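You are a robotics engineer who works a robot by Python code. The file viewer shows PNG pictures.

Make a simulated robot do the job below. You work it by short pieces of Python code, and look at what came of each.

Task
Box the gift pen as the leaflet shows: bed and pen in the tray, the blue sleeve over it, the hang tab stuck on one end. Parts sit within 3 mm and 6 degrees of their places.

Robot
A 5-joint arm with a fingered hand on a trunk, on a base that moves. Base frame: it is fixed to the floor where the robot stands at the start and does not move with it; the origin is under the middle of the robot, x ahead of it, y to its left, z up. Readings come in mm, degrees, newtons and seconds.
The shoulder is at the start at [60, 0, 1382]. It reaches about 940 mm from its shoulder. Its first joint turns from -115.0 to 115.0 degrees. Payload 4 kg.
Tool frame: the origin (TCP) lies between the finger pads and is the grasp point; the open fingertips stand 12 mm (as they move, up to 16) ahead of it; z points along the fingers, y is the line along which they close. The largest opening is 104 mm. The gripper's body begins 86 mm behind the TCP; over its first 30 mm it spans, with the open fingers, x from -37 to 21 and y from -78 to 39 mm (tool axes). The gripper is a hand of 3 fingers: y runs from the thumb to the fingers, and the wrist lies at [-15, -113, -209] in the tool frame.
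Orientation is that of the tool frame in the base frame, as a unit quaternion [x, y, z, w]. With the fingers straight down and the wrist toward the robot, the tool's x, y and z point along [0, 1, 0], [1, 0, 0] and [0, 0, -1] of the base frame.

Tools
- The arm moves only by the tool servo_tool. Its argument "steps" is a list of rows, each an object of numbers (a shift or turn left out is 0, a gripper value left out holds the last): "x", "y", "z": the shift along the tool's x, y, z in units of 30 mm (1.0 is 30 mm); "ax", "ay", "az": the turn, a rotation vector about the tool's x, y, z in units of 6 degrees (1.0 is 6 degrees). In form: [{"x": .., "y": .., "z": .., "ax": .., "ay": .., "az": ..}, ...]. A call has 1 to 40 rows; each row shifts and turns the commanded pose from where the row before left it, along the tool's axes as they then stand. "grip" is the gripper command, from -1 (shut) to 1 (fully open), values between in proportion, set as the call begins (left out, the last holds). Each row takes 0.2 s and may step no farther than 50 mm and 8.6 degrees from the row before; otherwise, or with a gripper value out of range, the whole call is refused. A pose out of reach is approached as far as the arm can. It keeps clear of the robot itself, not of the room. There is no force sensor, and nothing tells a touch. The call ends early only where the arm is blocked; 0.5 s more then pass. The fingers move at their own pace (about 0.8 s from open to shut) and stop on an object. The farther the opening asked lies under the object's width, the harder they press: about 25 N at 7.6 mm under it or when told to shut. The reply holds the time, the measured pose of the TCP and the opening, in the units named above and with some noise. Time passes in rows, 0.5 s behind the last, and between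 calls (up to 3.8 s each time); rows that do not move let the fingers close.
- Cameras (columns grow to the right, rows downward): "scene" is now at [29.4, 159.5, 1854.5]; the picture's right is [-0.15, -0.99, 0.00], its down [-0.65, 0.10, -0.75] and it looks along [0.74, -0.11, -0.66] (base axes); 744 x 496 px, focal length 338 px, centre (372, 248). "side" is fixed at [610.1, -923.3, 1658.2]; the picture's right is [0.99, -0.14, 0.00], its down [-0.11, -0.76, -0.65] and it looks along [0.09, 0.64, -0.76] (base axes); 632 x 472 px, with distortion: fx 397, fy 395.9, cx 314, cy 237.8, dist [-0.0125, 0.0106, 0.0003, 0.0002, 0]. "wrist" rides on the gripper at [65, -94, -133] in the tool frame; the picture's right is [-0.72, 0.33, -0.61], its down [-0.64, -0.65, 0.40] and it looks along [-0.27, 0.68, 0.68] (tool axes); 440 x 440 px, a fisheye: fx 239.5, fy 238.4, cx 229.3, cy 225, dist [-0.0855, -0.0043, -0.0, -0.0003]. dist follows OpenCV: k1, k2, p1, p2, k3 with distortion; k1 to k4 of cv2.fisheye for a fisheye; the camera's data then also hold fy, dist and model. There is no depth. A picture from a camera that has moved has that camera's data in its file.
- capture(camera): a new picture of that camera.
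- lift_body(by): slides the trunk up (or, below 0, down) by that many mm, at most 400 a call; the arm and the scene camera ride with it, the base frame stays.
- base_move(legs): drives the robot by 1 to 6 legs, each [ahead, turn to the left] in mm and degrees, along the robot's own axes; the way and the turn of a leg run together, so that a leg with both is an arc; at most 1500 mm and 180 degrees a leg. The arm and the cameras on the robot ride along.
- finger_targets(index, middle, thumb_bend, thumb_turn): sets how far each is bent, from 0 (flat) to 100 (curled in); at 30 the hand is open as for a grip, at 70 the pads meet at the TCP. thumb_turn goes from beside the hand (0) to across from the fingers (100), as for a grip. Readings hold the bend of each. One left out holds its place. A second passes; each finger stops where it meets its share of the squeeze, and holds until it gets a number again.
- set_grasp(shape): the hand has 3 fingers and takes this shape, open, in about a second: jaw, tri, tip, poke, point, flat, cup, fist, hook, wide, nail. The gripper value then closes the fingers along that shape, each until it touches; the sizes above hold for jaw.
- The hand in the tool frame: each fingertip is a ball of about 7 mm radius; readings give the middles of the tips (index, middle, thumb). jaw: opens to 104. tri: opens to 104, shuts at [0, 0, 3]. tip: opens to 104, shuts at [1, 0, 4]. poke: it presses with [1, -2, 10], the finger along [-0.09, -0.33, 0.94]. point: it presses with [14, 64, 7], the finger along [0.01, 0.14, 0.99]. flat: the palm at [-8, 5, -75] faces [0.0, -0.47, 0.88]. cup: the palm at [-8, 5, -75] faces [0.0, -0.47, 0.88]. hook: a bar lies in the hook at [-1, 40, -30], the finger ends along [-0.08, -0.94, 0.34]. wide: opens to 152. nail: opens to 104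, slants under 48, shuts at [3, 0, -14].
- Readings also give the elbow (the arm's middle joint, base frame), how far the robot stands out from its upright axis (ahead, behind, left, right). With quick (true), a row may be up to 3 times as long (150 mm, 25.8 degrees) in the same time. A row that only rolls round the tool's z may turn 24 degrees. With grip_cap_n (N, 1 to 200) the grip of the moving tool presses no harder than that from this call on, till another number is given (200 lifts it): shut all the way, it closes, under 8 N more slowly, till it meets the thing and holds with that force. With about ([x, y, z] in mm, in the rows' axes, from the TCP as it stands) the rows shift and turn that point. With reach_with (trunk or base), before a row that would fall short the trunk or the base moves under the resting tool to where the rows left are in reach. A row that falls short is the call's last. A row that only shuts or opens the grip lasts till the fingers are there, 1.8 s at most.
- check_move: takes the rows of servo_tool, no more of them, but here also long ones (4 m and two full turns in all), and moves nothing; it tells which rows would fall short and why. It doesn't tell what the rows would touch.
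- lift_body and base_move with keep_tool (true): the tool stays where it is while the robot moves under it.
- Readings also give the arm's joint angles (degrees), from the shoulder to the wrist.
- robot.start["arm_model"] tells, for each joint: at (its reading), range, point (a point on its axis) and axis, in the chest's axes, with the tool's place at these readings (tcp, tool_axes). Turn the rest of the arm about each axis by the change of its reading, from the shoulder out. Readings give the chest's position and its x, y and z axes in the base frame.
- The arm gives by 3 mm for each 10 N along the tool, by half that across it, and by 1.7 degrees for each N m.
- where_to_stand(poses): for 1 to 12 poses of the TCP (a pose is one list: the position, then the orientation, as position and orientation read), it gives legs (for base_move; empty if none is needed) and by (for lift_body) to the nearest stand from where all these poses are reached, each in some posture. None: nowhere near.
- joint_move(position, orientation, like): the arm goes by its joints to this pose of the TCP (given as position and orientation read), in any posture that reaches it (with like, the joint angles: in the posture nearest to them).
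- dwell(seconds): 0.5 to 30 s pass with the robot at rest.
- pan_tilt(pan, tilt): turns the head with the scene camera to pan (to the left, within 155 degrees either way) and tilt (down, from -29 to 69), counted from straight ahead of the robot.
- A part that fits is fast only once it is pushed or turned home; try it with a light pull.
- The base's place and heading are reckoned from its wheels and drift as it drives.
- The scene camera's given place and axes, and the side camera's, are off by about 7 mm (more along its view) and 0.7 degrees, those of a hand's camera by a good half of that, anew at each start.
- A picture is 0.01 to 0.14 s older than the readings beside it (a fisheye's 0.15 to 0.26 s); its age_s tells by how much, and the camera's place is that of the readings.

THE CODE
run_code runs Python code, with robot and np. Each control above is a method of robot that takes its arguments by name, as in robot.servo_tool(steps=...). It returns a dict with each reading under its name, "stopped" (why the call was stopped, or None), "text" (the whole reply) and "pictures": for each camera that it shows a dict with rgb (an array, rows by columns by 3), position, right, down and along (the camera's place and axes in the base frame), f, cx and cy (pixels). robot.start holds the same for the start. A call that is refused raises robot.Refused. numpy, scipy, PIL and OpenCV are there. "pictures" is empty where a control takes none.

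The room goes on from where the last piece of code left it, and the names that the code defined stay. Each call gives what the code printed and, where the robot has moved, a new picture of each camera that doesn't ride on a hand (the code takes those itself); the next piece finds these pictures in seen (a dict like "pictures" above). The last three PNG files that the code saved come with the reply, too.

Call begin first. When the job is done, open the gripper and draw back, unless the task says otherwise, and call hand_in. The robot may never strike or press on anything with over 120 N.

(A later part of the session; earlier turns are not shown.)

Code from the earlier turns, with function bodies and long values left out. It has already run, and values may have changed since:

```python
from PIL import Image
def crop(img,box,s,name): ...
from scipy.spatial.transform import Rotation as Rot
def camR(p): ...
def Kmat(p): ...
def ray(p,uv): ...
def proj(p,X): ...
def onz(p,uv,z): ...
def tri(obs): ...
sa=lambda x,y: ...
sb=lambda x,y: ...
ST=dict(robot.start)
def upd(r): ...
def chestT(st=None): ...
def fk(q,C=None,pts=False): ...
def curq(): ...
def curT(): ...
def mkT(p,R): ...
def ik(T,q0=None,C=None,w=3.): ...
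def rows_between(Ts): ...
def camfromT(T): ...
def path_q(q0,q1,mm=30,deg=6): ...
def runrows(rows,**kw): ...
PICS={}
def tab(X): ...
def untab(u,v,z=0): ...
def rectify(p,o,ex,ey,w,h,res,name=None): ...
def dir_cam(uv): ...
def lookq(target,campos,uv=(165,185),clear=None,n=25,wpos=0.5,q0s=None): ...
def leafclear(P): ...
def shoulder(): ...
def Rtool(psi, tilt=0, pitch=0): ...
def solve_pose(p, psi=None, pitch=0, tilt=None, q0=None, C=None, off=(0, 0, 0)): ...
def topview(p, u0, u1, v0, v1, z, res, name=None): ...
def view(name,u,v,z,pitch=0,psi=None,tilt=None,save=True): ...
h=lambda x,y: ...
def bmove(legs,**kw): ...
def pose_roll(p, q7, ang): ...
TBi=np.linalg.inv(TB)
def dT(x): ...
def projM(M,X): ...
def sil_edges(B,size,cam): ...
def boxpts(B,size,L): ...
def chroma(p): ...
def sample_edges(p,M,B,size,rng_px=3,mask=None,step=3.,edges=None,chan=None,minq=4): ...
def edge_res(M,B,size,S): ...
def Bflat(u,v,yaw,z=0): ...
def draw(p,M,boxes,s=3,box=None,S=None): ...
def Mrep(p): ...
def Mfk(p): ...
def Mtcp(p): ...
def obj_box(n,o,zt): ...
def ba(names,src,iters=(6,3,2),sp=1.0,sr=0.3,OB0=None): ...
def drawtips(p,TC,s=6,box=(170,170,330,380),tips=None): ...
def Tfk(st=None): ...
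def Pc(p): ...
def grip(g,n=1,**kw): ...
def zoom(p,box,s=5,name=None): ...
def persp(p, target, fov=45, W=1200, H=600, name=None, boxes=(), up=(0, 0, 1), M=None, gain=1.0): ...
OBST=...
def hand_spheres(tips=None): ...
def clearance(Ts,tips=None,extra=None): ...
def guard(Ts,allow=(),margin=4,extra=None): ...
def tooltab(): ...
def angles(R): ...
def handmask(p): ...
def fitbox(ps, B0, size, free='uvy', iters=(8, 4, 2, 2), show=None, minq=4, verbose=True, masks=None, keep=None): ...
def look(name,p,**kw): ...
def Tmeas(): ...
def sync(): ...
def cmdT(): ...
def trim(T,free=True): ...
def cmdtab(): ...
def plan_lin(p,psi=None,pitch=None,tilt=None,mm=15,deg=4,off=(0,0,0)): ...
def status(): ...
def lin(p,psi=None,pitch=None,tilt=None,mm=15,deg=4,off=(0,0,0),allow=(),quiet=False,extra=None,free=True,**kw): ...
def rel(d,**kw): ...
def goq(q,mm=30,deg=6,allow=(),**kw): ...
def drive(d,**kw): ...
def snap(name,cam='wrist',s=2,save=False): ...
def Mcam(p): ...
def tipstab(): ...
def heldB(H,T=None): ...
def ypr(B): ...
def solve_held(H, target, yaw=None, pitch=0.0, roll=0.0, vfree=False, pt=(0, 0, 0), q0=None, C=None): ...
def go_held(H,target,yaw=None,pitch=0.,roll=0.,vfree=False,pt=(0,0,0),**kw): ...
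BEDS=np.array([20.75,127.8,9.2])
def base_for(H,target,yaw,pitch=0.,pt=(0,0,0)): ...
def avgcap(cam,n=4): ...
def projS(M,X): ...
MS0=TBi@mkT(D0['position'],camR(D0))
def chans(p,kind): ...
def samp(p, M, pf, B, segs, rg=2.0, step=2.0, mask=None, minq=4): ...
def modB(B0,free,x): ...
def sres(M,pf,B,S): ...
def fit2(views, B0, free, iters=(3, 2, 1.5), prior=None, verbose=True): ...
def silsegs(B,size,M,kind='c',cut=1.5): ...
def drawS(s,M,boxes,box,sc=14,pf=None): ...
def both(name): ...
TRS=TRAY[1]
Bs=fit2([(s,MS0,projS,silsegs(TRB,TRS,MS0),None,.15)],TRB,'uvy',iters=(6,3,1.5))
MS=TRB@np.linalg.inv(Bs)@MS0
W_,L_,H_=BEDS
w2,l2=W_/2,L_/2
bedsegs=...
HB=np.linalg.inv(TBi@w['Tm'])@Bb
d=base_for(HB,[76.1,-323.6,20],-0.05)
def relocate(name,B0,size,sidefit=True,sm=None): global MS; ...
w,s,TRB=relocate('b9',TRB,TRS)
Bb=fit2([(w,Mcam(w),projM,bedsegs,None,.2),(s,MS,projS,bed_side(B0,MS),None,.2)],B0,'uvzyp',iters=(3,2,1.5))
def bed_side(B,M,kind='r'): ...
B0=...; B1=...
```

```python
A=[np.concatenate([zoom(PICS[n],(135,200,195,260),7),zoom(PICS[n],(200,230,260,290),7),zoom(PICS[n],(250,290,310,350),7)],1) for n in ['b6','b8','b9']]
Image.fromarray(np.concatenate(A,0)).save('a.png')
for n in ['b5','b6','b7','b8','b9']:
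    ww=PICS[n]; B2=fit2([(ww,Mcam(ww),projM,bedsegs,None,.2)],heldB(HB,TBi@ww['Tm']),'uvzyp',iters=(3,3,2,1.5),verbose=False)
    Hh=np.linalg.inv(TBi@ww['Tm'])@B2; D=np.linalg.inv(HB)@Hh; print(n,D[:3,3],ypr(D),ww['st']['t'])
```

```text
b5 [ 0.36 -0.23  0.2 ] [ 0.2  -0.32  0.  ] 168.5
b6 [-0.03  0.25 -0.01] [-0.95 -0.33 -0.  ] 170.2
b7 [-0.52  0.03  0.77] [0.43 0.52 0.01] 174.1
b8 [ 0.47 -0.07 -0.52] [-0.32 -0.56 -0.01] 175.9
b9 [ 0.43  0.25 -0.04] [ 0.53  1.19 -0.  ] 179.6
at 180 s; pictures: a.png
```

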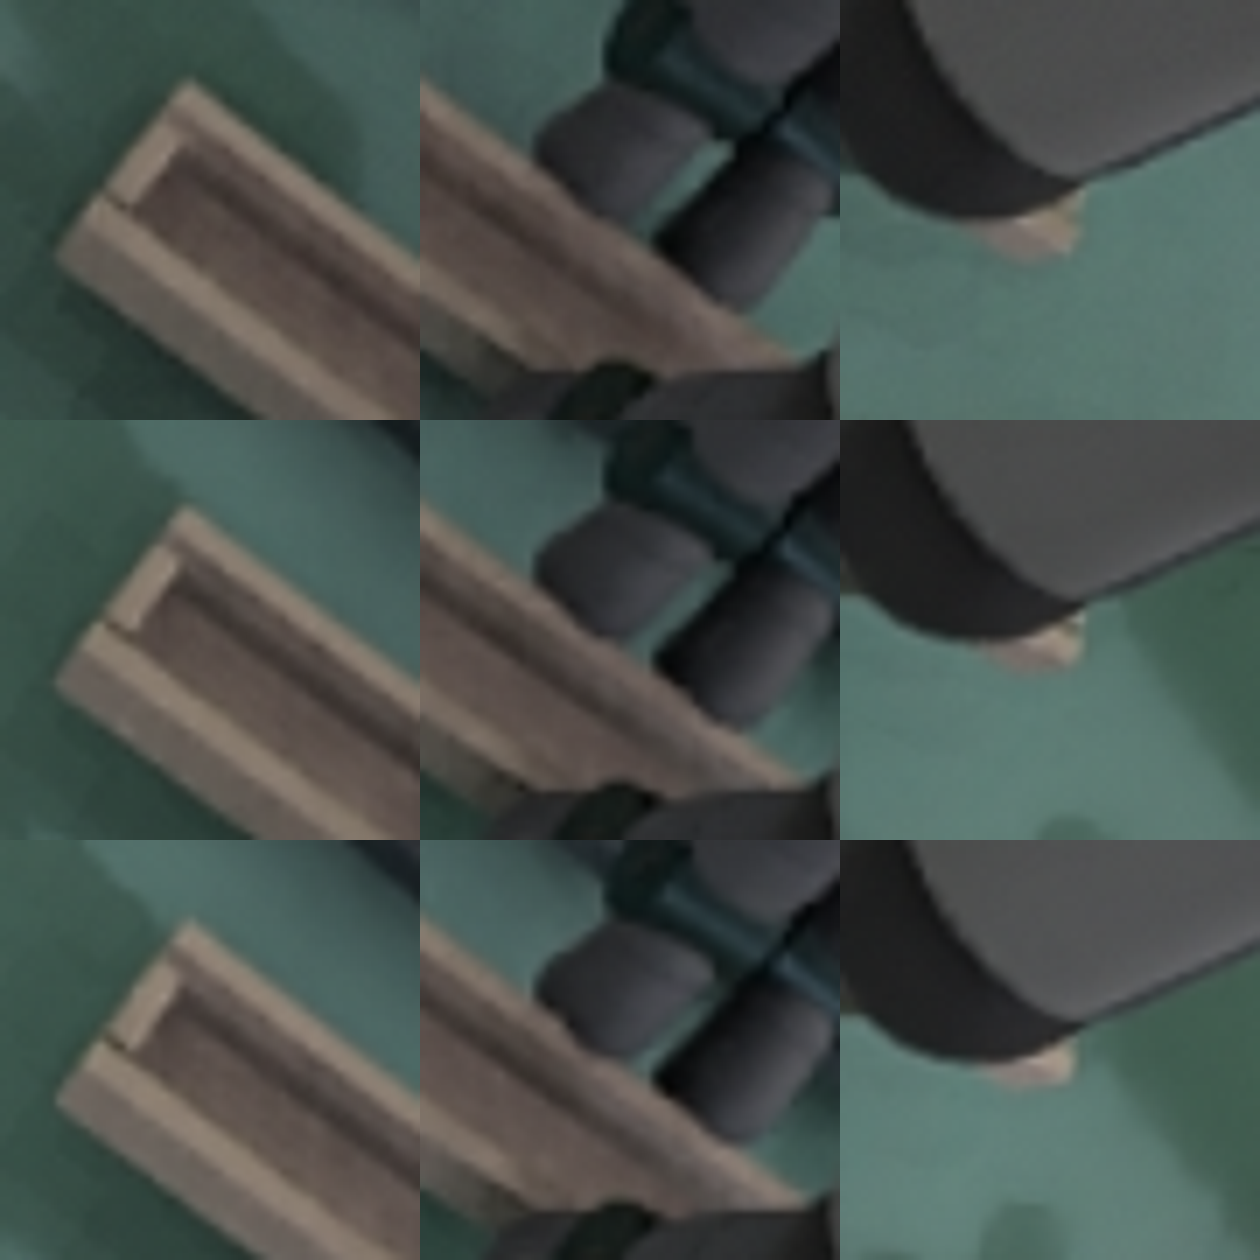

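```python
Bb=mkT(np.array([129.8,-324.4,34.4]),Rot.from_euler('ZXY',[0.3,1.0,-0.1],degrees=True).as_matrix())
HB=np.linalg.inv(TBi@w['Tm'])@Bb; OBST['tray']=(TRB,TRS); print(TRB[:3,3],ypr(TRB))
go_held(HB,[TRB[0,3],TRB[1,3],30],yaw=ypr(TRB)[0],pitch=None)
go_held(HB,[TRB[0,3],TRB[1,3],19.5],yaw=ypr(TRB)[0],pitch=None,mm=4,allow=('tray',))
w,s=both('b10')
tw,tl,th=TRS[0]/2,TRS[1]/2,TRS[2]
traynear=[((-tw,tl-2,0),(-tw,-tl+2,0),'c'),((-tw,-tl,1.5),(-tw,-tl,th-1.5),'c'),((-tw+1,tl,th),(tw-6,tl,th),'c'),((-tw,tl,1.5),(-tw,tl,th-1.5),'c')]
T1=fit2([(w,Mcam(w),projM,traynear,handmask(w),.2)],TRB,'uvy')
bs2=[bedsegs[0],bedsegs[1],((-w2,l2-2,0),(-w2,8,0),'l',(0,0,1),1),((-w2+1,l2,H_),(w2-1,l2,H_),'l',(0,-1,0),1),((-w2,-l2,1.5),(-w2,-l2,H_-1.5),'l',(0,1,0),1)]
B0=heldB(HB,TBi@w['Tm']); print(B0[:3,3],ypr(B0))
B1=fit2([(w,Mcam(w),projM,bs2,None,.2)],B0,'uvp')
Image.fromarray(np.concatenate([zoom(s,(285,150,320,200),18),drawS(s,MS,[(TRB,TRS),(B0,BEDS)],(285,150,320,200),18)],1)).save('a.png')
persp(w,(75,-325,15),60,1500,600,'b.png',up=(1,0,1),gain=1.5);
```

```text
[  74.96 -323.92    0.8 ] [-0.11  0.    0.  ]
held -> [  74.96 -323.92   30.  ] [-0.11  1.45 -0.  ]
t 180.8 tcp [  77.06 -325.94   42.84] ang [-2.26 -0.76  3.71] | cmd [  77.13 -325.31   42.81] q [ 87.9  60.  110.2 -28.1   6. ] gap 15.2
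held -> [  74.96 -323.92   19.5 ] [-0.11  1.45  0.  ]
t 181.8 tcp [  76.8  -324.28   31.94] ang [-2.14 -0.59  3.76] | cmd [  77.07 -324.81   32.2 ] q [ 87.7  61.8 109.1 -28.6   6.1] gap 15.2
fit [  75.09 -323.52    0.8 ] ypr [0.06 0.   0.  ]
     [(0, 34, 0.0), (2, 8, 0.13), (3, 6, -0.6)]
[  74.55 -323.28   19.16] [-0.15  1.51  0.09]
fit [  74.76 -323.37   19.16] ypr [-0.15  1.6   0.09]
     [(0, 21, 0.02), (1, 3, -0.01), (2, 26, -0.03), (3, 9, -0.01), (4, 3, 0.14)]
at 182 s; pictures: scene, side, a.png, b.png
```

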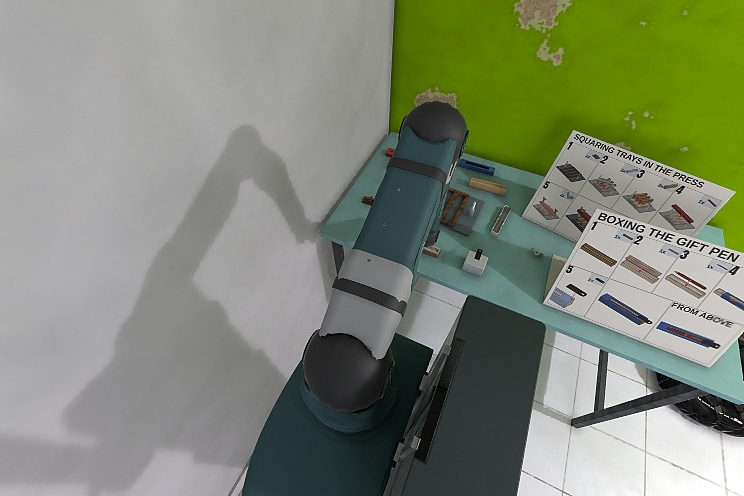

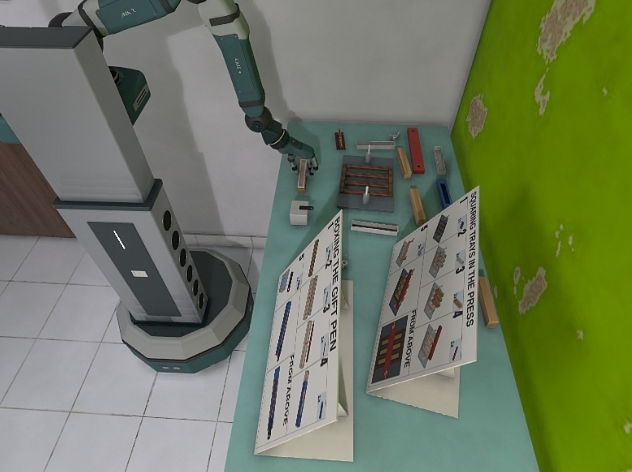

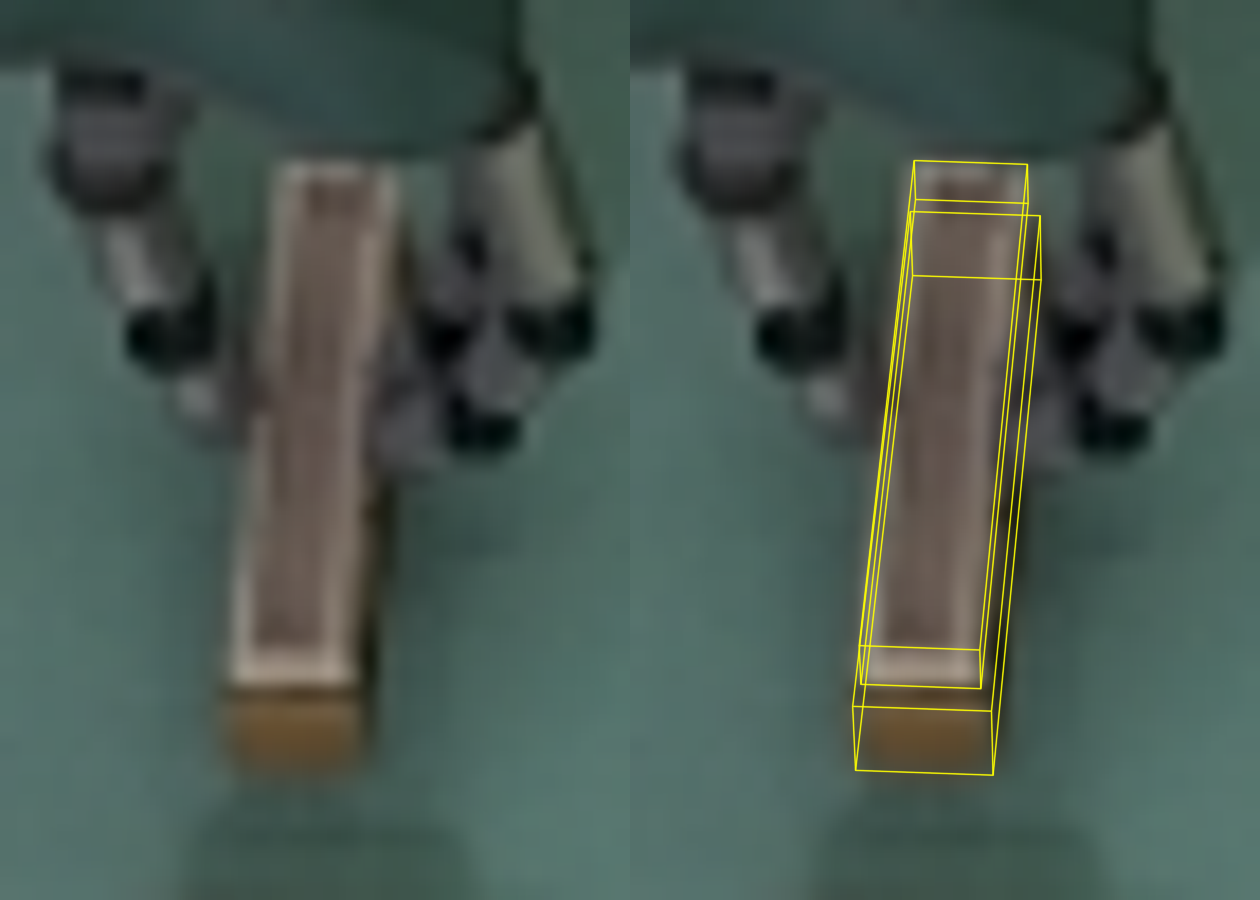

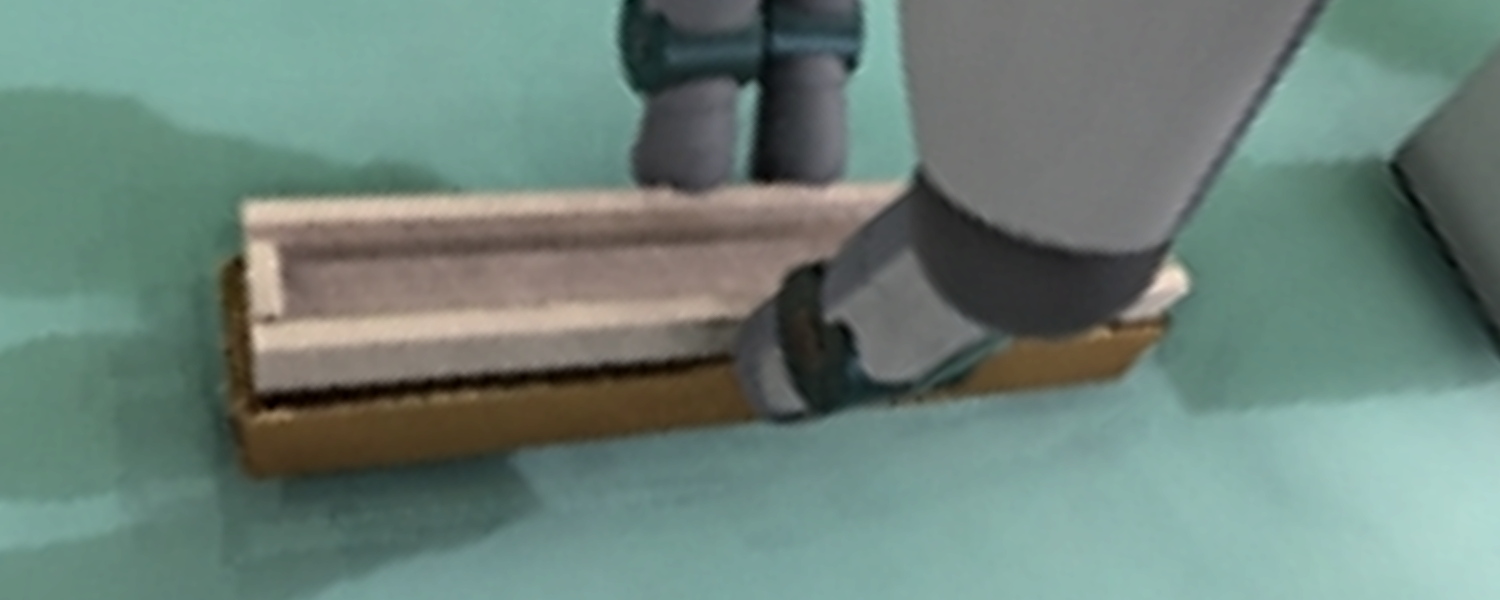

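```python
ims=[]
for i,d in enumerate([[0.5,0,-2.5],[0,0,-2],[0,0,-2]]):
    rel(d,mm=1,allow=('tray',),free=False)
    w,s=both('b11_%d'%i); B0=heldB(HB,TBi@w['Tm']); print(B0[:3,3],ypr(B0))
    B1=fit2([(w,Mcam(w),projM,[bs2[0],bs2[1],bs2[3]],None,.2)],B0,'zvp'); T1=fit2([(w,Mcam(w),projM,traynear,handmask(w),.2)],TRB,'uvy')
    ims.append(persp(w,(75,-325,15),60,1500,380,up=(1,0,1),gain=1.5))
Image.fromarray(np.concatenate(ims,0)).save('b.png'); zoom(s,(285,150,320,200),18,'a.png');
```

```text
t 183.1 tcp [  78.08 -323.85   29.44] ang [-2.13 -0.65  3.81] | cmd [  77.57 -324.81   29.7 ] q [ 87.6  62.2 108.6 -28.6   6.2] gap 15.3
[  75.87 -322.75   16.7 ] [-0.14  1.55  0.03]
fit [  75.87 -322.51   17.23] ypr [-0.14  3.38  0.03]
     [(0, 21, 0.0), (1, 3, 0.03), (2, 9, 0.03)]
fit [  75.27 -323.23    0.8 ] ypr [0.08 0.   0.  ]
     [(0, 32, 0.0), (2, 8, 0.04), (3, 6, -0.64)]
t 184.3 tcp [  78.   -323.87   28.2 ] ang [-2.13 -0.59  3.8 ] | cmd [  77.57 -324.81   27.7 ] q [ 87.6  62.5 108.4 -28.6   6.2] gap 15.3
[  75.77 -323.24   15.36] [-0.2   1.55  0.09]
fit [  75.77 -323.07   16.25] ypr [-0.2   3.27  0.09]
     [(0, 21, 0.0), (1, 3, 0.02), (2, 9, 0.04)]
fit [  74.88 -323.71    0.8 ] ypr [0.13 0.   0.  ]
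     [(0, 31, -0.0), (2, 8, 0.04), (3, 6, -0.48)]
t 185.9 tcp [  78.97 -324.08   27.95] ang [-2.2  -0.71  3.82] | cmd [  77.57 -324.81   25.7 ] q [ 87.7  62.6 108.3 -28.7   6.2] gap 16.3
[  76.75 -322.51   15.14] [-0.13  1.56 -0.1 ]
fit [  76.75 -322.65   16.66] ypr [-0.13  3.04 -0.1 ]
     [(0, 21, 0.0), (1, 3, 0.01), (2, 9, 0.01)]
fit [  76.1  -323.12    0.8 ] ypr [0.16 0.   0.  ]
     [(0, 32, -0.01), (2, 8, 0.04), (3, 6, -0.49)]
at 186 s; pictures: scene, side, b.png, a.png
```

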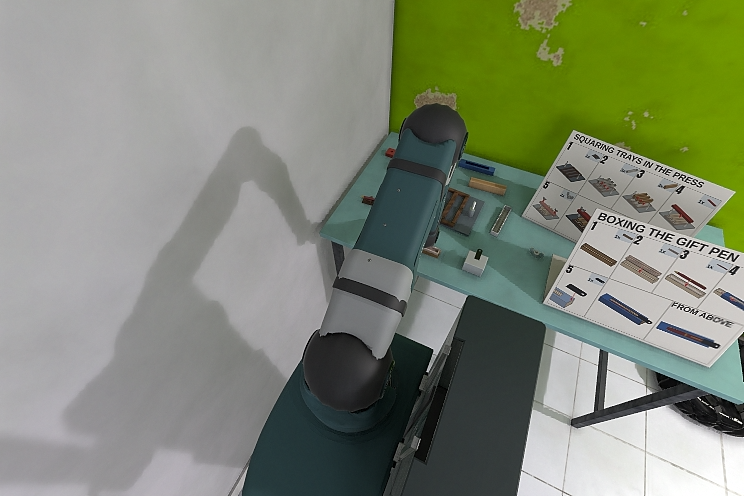

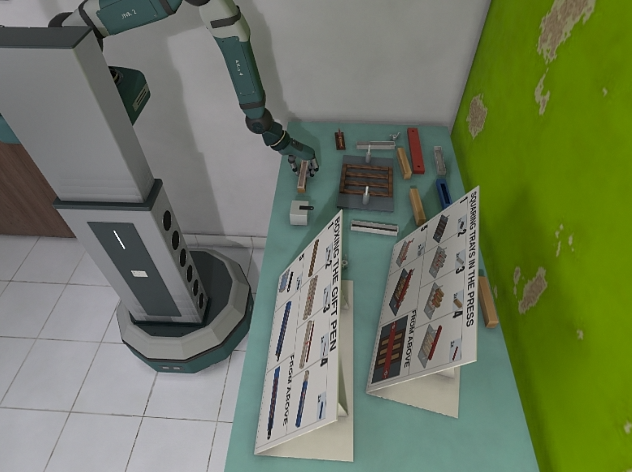

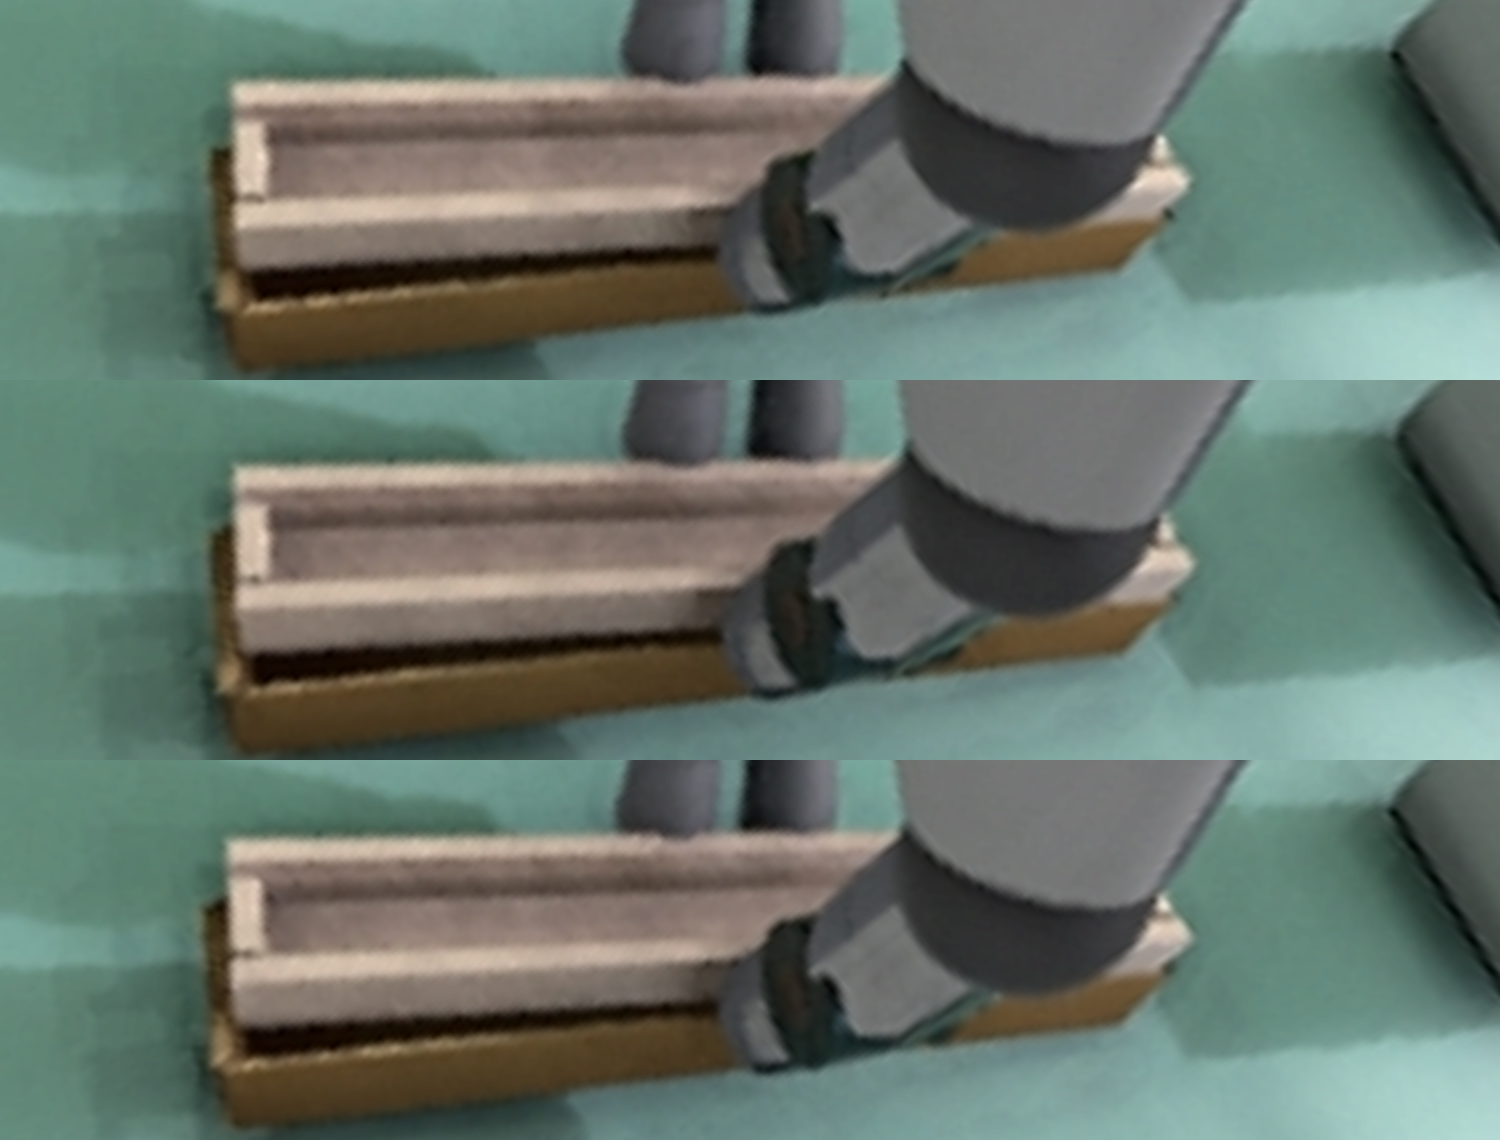

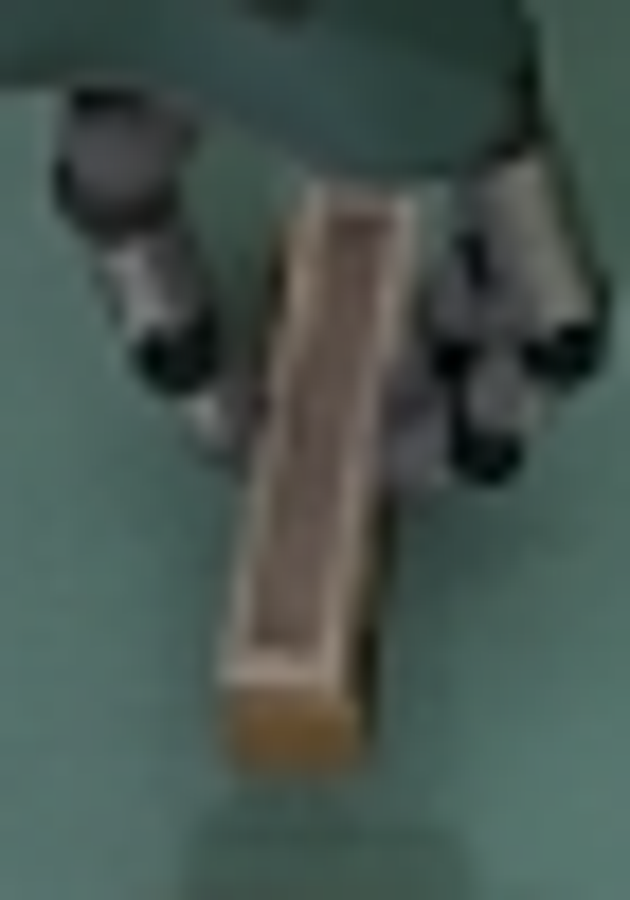

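```python
rel([0,0,6],mm=2,allow=('tray',),free=False)
def meas_bed(name,show=True):
    global TRB
    w,s=both(name); B0=heldB(HB,TBi@w['Tm'])
    T1=fit2([(w,Mcam(w),projM,traynear[:3],handmask(w),.2)],TRB,'uvy')
    sg=[bs2[0],bs2[1],bs2[2],bs2[3],bs2[4]]
    B1=fit2([(s,MS,projS,bed_side(B0,MS),None,.2)],B0,'uvy',iters=(2,1.5))
    B2=fit2([(w,Mcam(w),projM,sg,None,.2)],B1,'uvzyp',iters=(3,3,2,1.5))
    print('tips',ST['fingertips'],ST['bend'])
    if show:
        Image.fromarray(np.concatenate([zoom(s,(285,150,320,200),18),drawS(s,MS,[(TRB,TRS),(B2,BEDS)],(285,150,320,200),18)],1)).save('a.png')
        Image.fromarray(np.concatenate([persp(w,(75,-325,15),60,1500,400,up=(1,0,1),gain=1.5),persp(w,(75,-325,15),60,1500,400,up=(1,0,1),gain=1.5,boxes=[(T1,TRS),(B2,BEDS)])],0)).save('b.png')
    return w,s,T1,B1,B2
w,s,T1,B1,B2=meas_bed('b12')
```

```text
t 187.3 tcp [  77.61 -324.67   30.85] ang [-2.15 -0.6   3.71] | cmd [  77.57 -324.81   31.7 ] q [ 87.7  61.9 108.9 -28.5   6.1] gap 16.5
fit [  74.53 -324.13    0.8 ] ypr [0.8 0.  0. ]
     [(0, 34, -0.0), (2, 8, 0.03)]
fit [  75.03 -321.47   18.12] ypr [-0.62  1.45  0.09]
     [(0, 9, 0.11), (1, 9, 0.21), (2, 9, -0.18), (3, 9, -0.17), (4, 4, 0.0)]
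fit [  75.89 -324.31   17.91] ypr [-0.37  0.61  0.09]
     [(0, 21, -0.0), (1, 3, 0.01), (2, 26, 0.0), (3, 9, -0.03), (4, 3, -0.01)]
tips [[9.1, 12.8, 4.7], [-9.4, 14.1, 4.0], [0.4, -17.6, 3.2]] [65.0, 65.0, 62.0, 100.0]
at 188 s; pictures: scene, side, a.png, b.png
```

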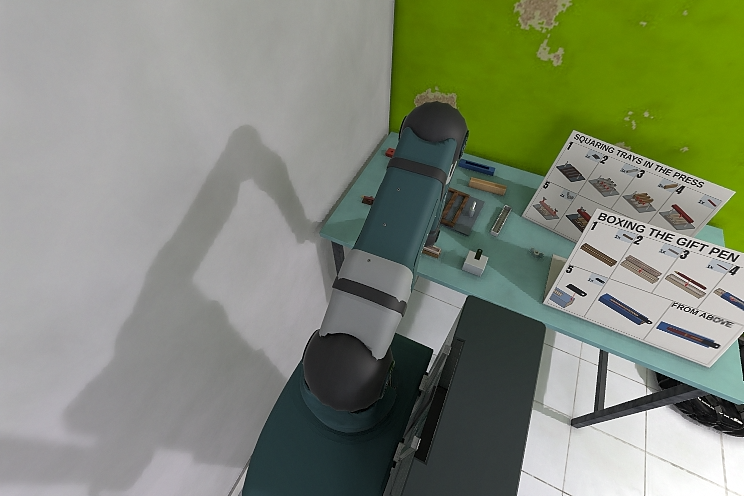

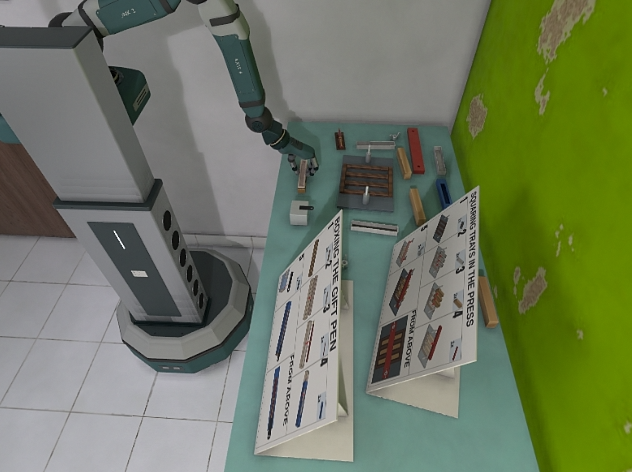

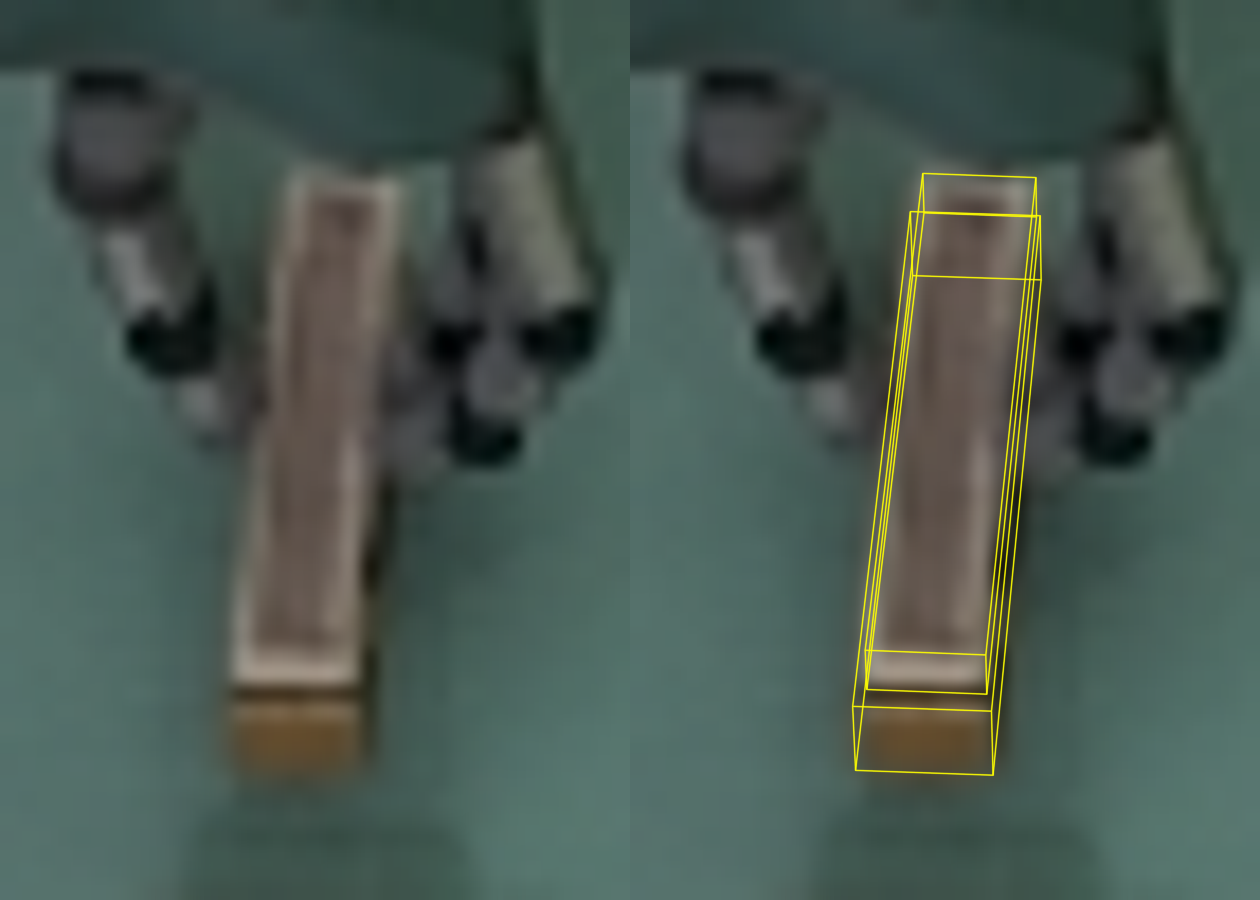

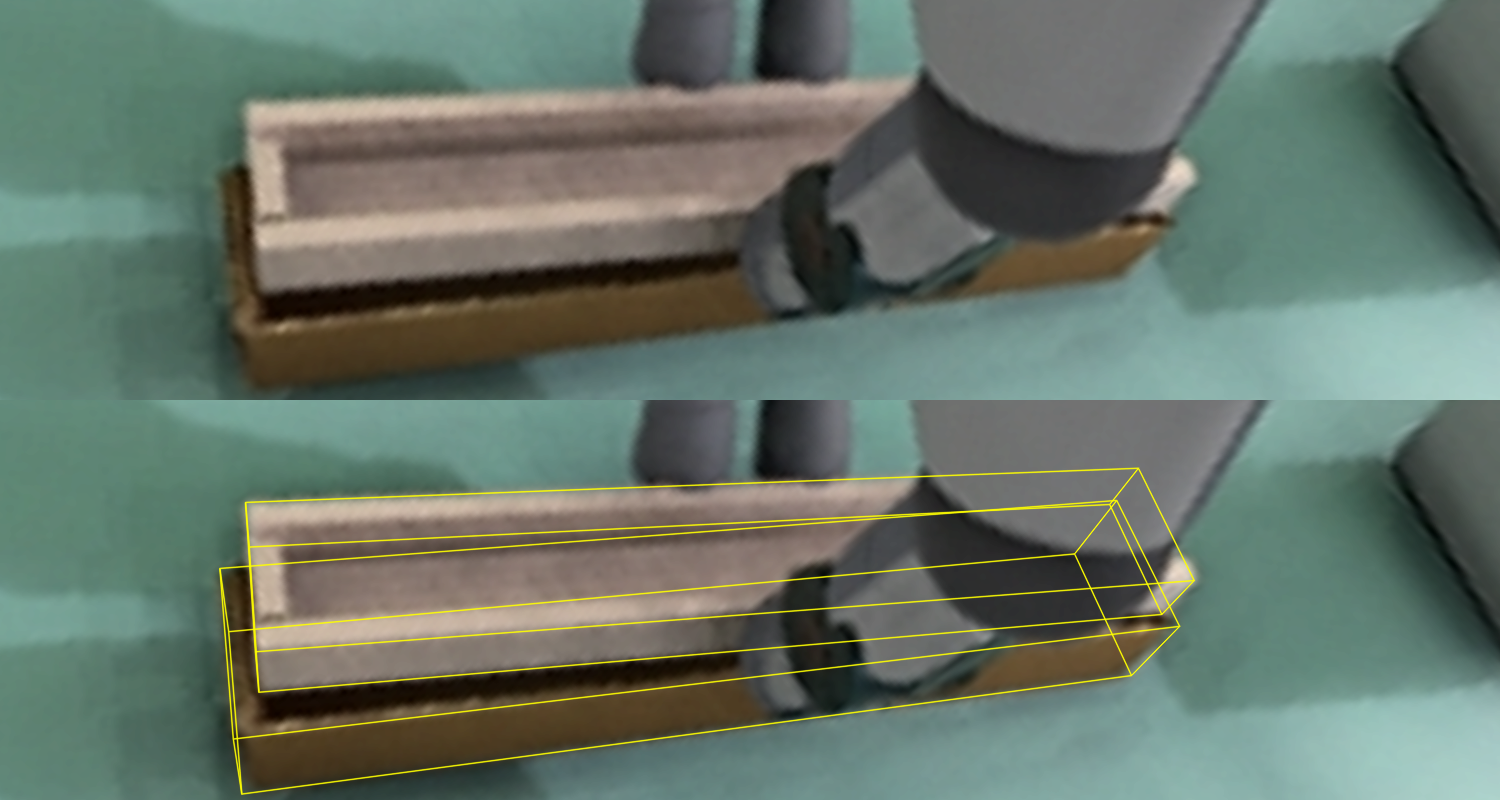

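```python
TRB=T1; Bb=mkT(np.array([75.6,-324.3,18.0]),Rot.from_euler('ZXY',[-0.45,0.6,0.1],degrees=True).as_matrix()); HB=np.linalg.inv(TBi@w['Tm'])@Bb
rel([0,0,10],mm=4,allow=('tray',),free=False)
d=base_for(HB,[TRB[0,3],TRB[1,3],20],0.8,pitch=3.0); print(d)
drive(float(d))
go_held(HB,[TRB[0,3],TRB[1,3],23],yaw=0.8,pitch=None,mm=8,allow=('tray',))
w,s,T1,B1,B2=meas_bed('b13')
```

```text
t 188.7 tcp [  77.59 -324.66   40.46] ang [-2.15 -0.66  3.71] | cmd [  77.57 -324.81   41.7 ] q [ 87.7  60.4 109.8 -28.    6.1] gap 16.5
-41.953109974073186
base tab [-454.35 -472.25] hd 90.25 shoulder [-448.14 -410.72  455.62] tcp [  78.02 -366.31   40.8 ]
held -> [  74.53 -324.13   23.  ] [0.8 3.  0. ]
t 192.4 tcp [  76.19 -324.41   35.52] ang [-0.89 -0.47  6.13] | cmd [  76.4  -324.68   35.7 ] q [ 83.4  61.5 109.  -28.4   9.9] gap 14.3
fit [  75.53 -323.58    0.8 ] ypr [0.77 0.   0.  ]
     [(0, 34, -0.0), (2, 8, -0.01)]
fit [  72.4  -324.16   22.59] ypr [-0.    3.02  0.15]
     [(0, 9, 0.06), (1, 9, 0.08), (2, 9, -0.01), (3, 9, -0.21), (4, 4, 0.02)]
fit [  73.85 -323.     22.55] ypr [-0.45  4.    0.15]
     [(0, 21, -0.0), (1, 3, -0.0), (2, 26, -0.01), (3, 9, -0.01), (4, 3, -0.02)]
tips [[9.1, 12.8, 4.7], [-9.4, 14.1, 4.0], [0.0, -16.9, 3.1]] [65.0, 65.0, 63.0, 100.0]
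at 193 s; pictures: scene, side, a.png, b.png
```

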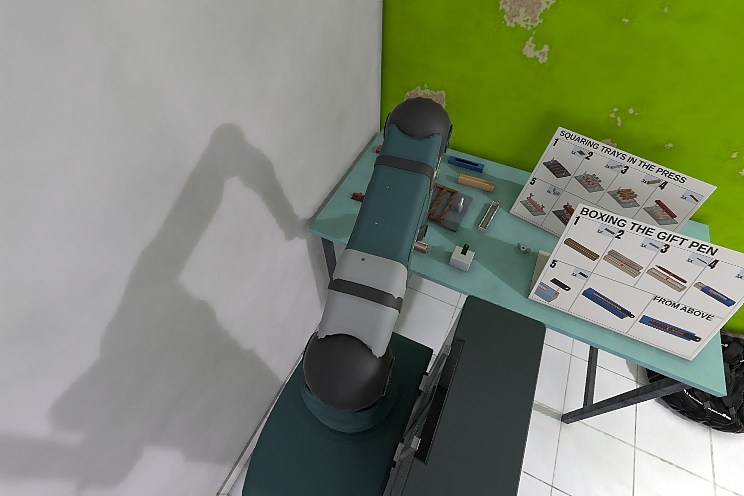

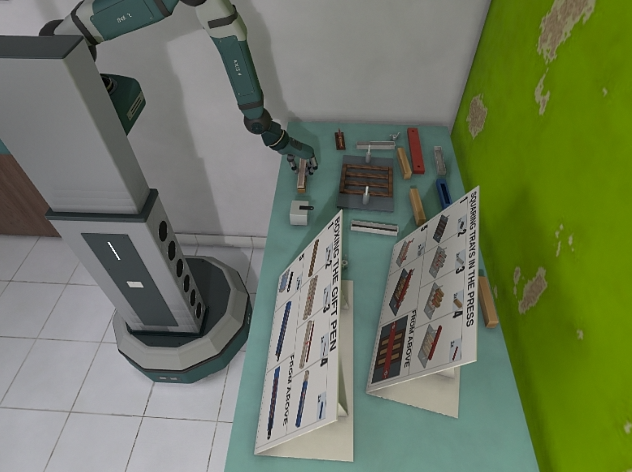

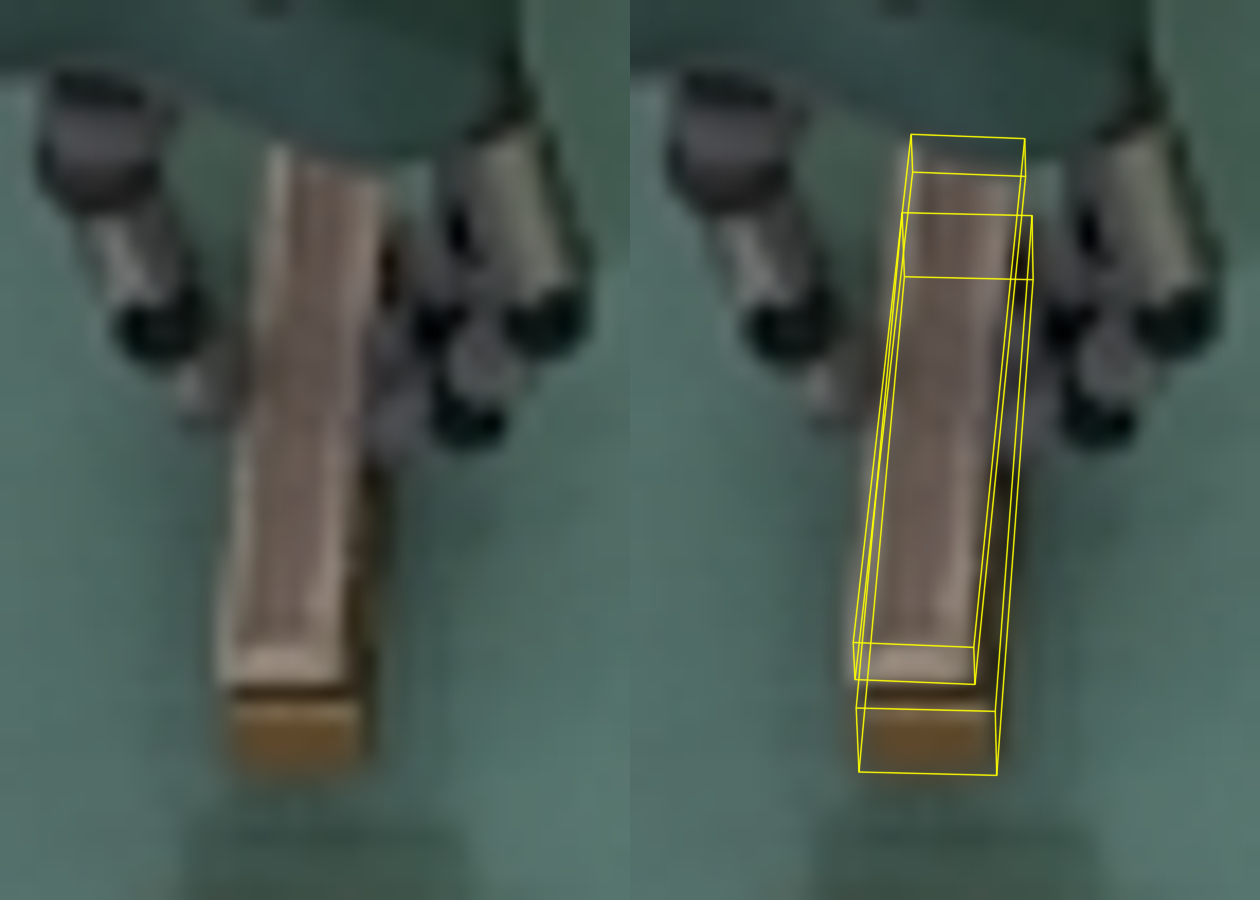

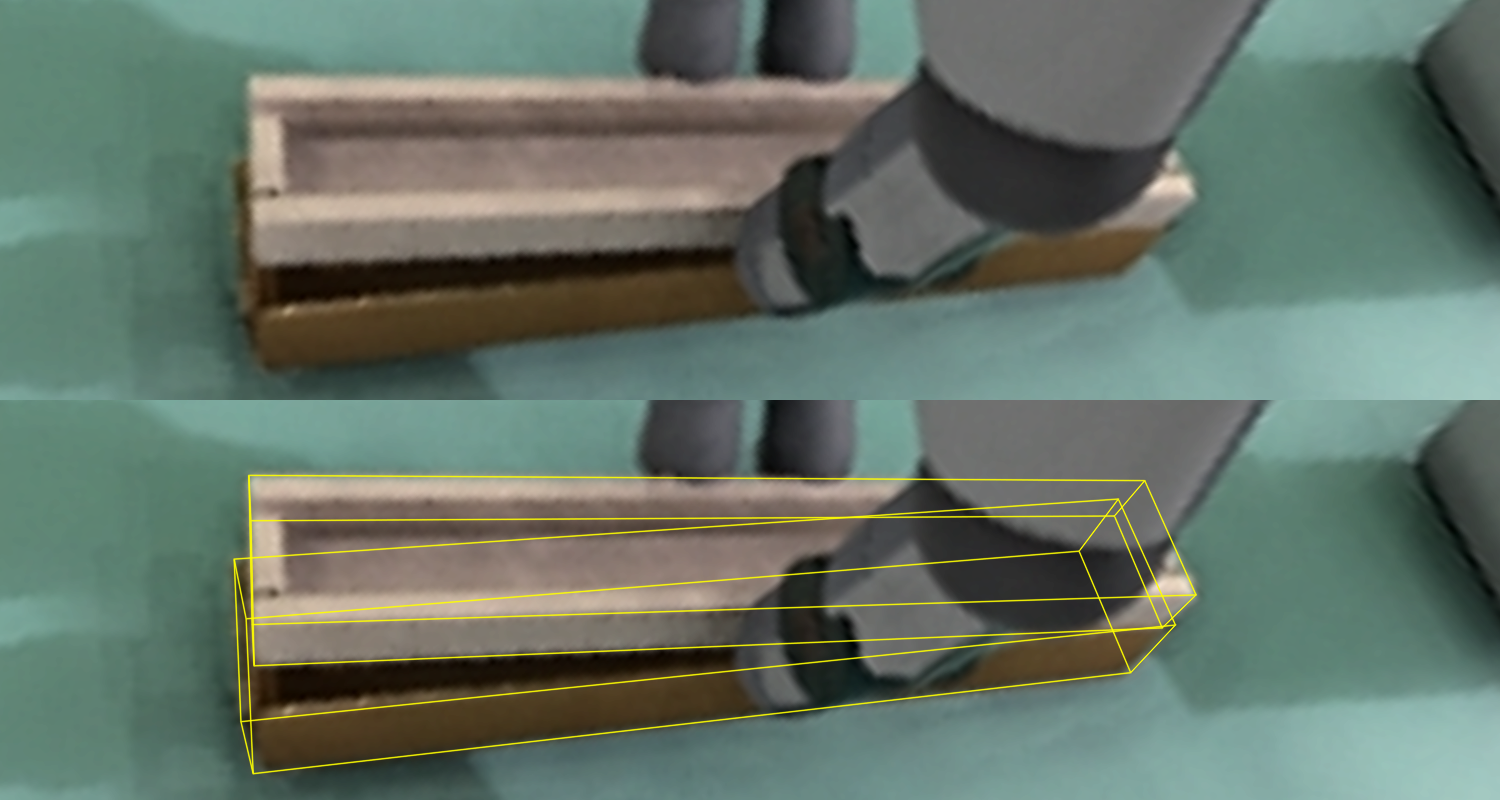

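```python
TRB=T1
def nudge(d,dpsi=0,**kw):
    T=cmdtab(); a=angles(T[:3,:3]); return lin(T[:3,3]+np.array(d,float),psi=a[0]+dpsi,pitch=a[1],**kw)
HB=np.linalg.inv(TBi@w['Tm'])@mkT(np.array([73.6,-323.2,22.55]),Rot.from_euler('ZXY',[-0.25,3.6,0.1],degrees=True).as_matrix())
nudge([2.1,0,-2.0],1.0,mm=2,allow=('tray',),free=False)
w,s,T1,B1,B2=meas_bed('b14')
```

```text
t 193.7 tcp [  77.99 -324.74   34.09] ang [ 0.08 -0.46  5.36] | cmd [  78.5  -324.68   33.7 ] q [ 83.4  61.8 108.3 -27.9   8.7] gap 14.3
fit [  75.18 -323.29    0.8 ] ypr [0.73 0.   0.  ]
     [(0, 36, 0.0), (2, 8, 0.01)]
fit [  73.82 -323.11   20.92] ypr [0.78 2.82 0.19]
     [(0, 9, 0.18), (1, 9, 0.06), (2, 9, -0.15), (3, 9, -0.21), (4, 4, 0.0)]
fit [  75.02 -323.65   20.92] ypr [0.49 3.26 0.19]
     [(0, 21, 0.01), (1, 3, 0.02), (2, 26, -0.01), (3, 9, 0.02), (4, 3, -0.02)]
tips [[9.1, 12.8, 4.7], [-9.4, 14.1, 4.0], [0.0, -16.9, 3.1]] [65.0, 65.0, 63.0, 100.0]
at 194 s; pictures: scene, side, a.png, b.png
```

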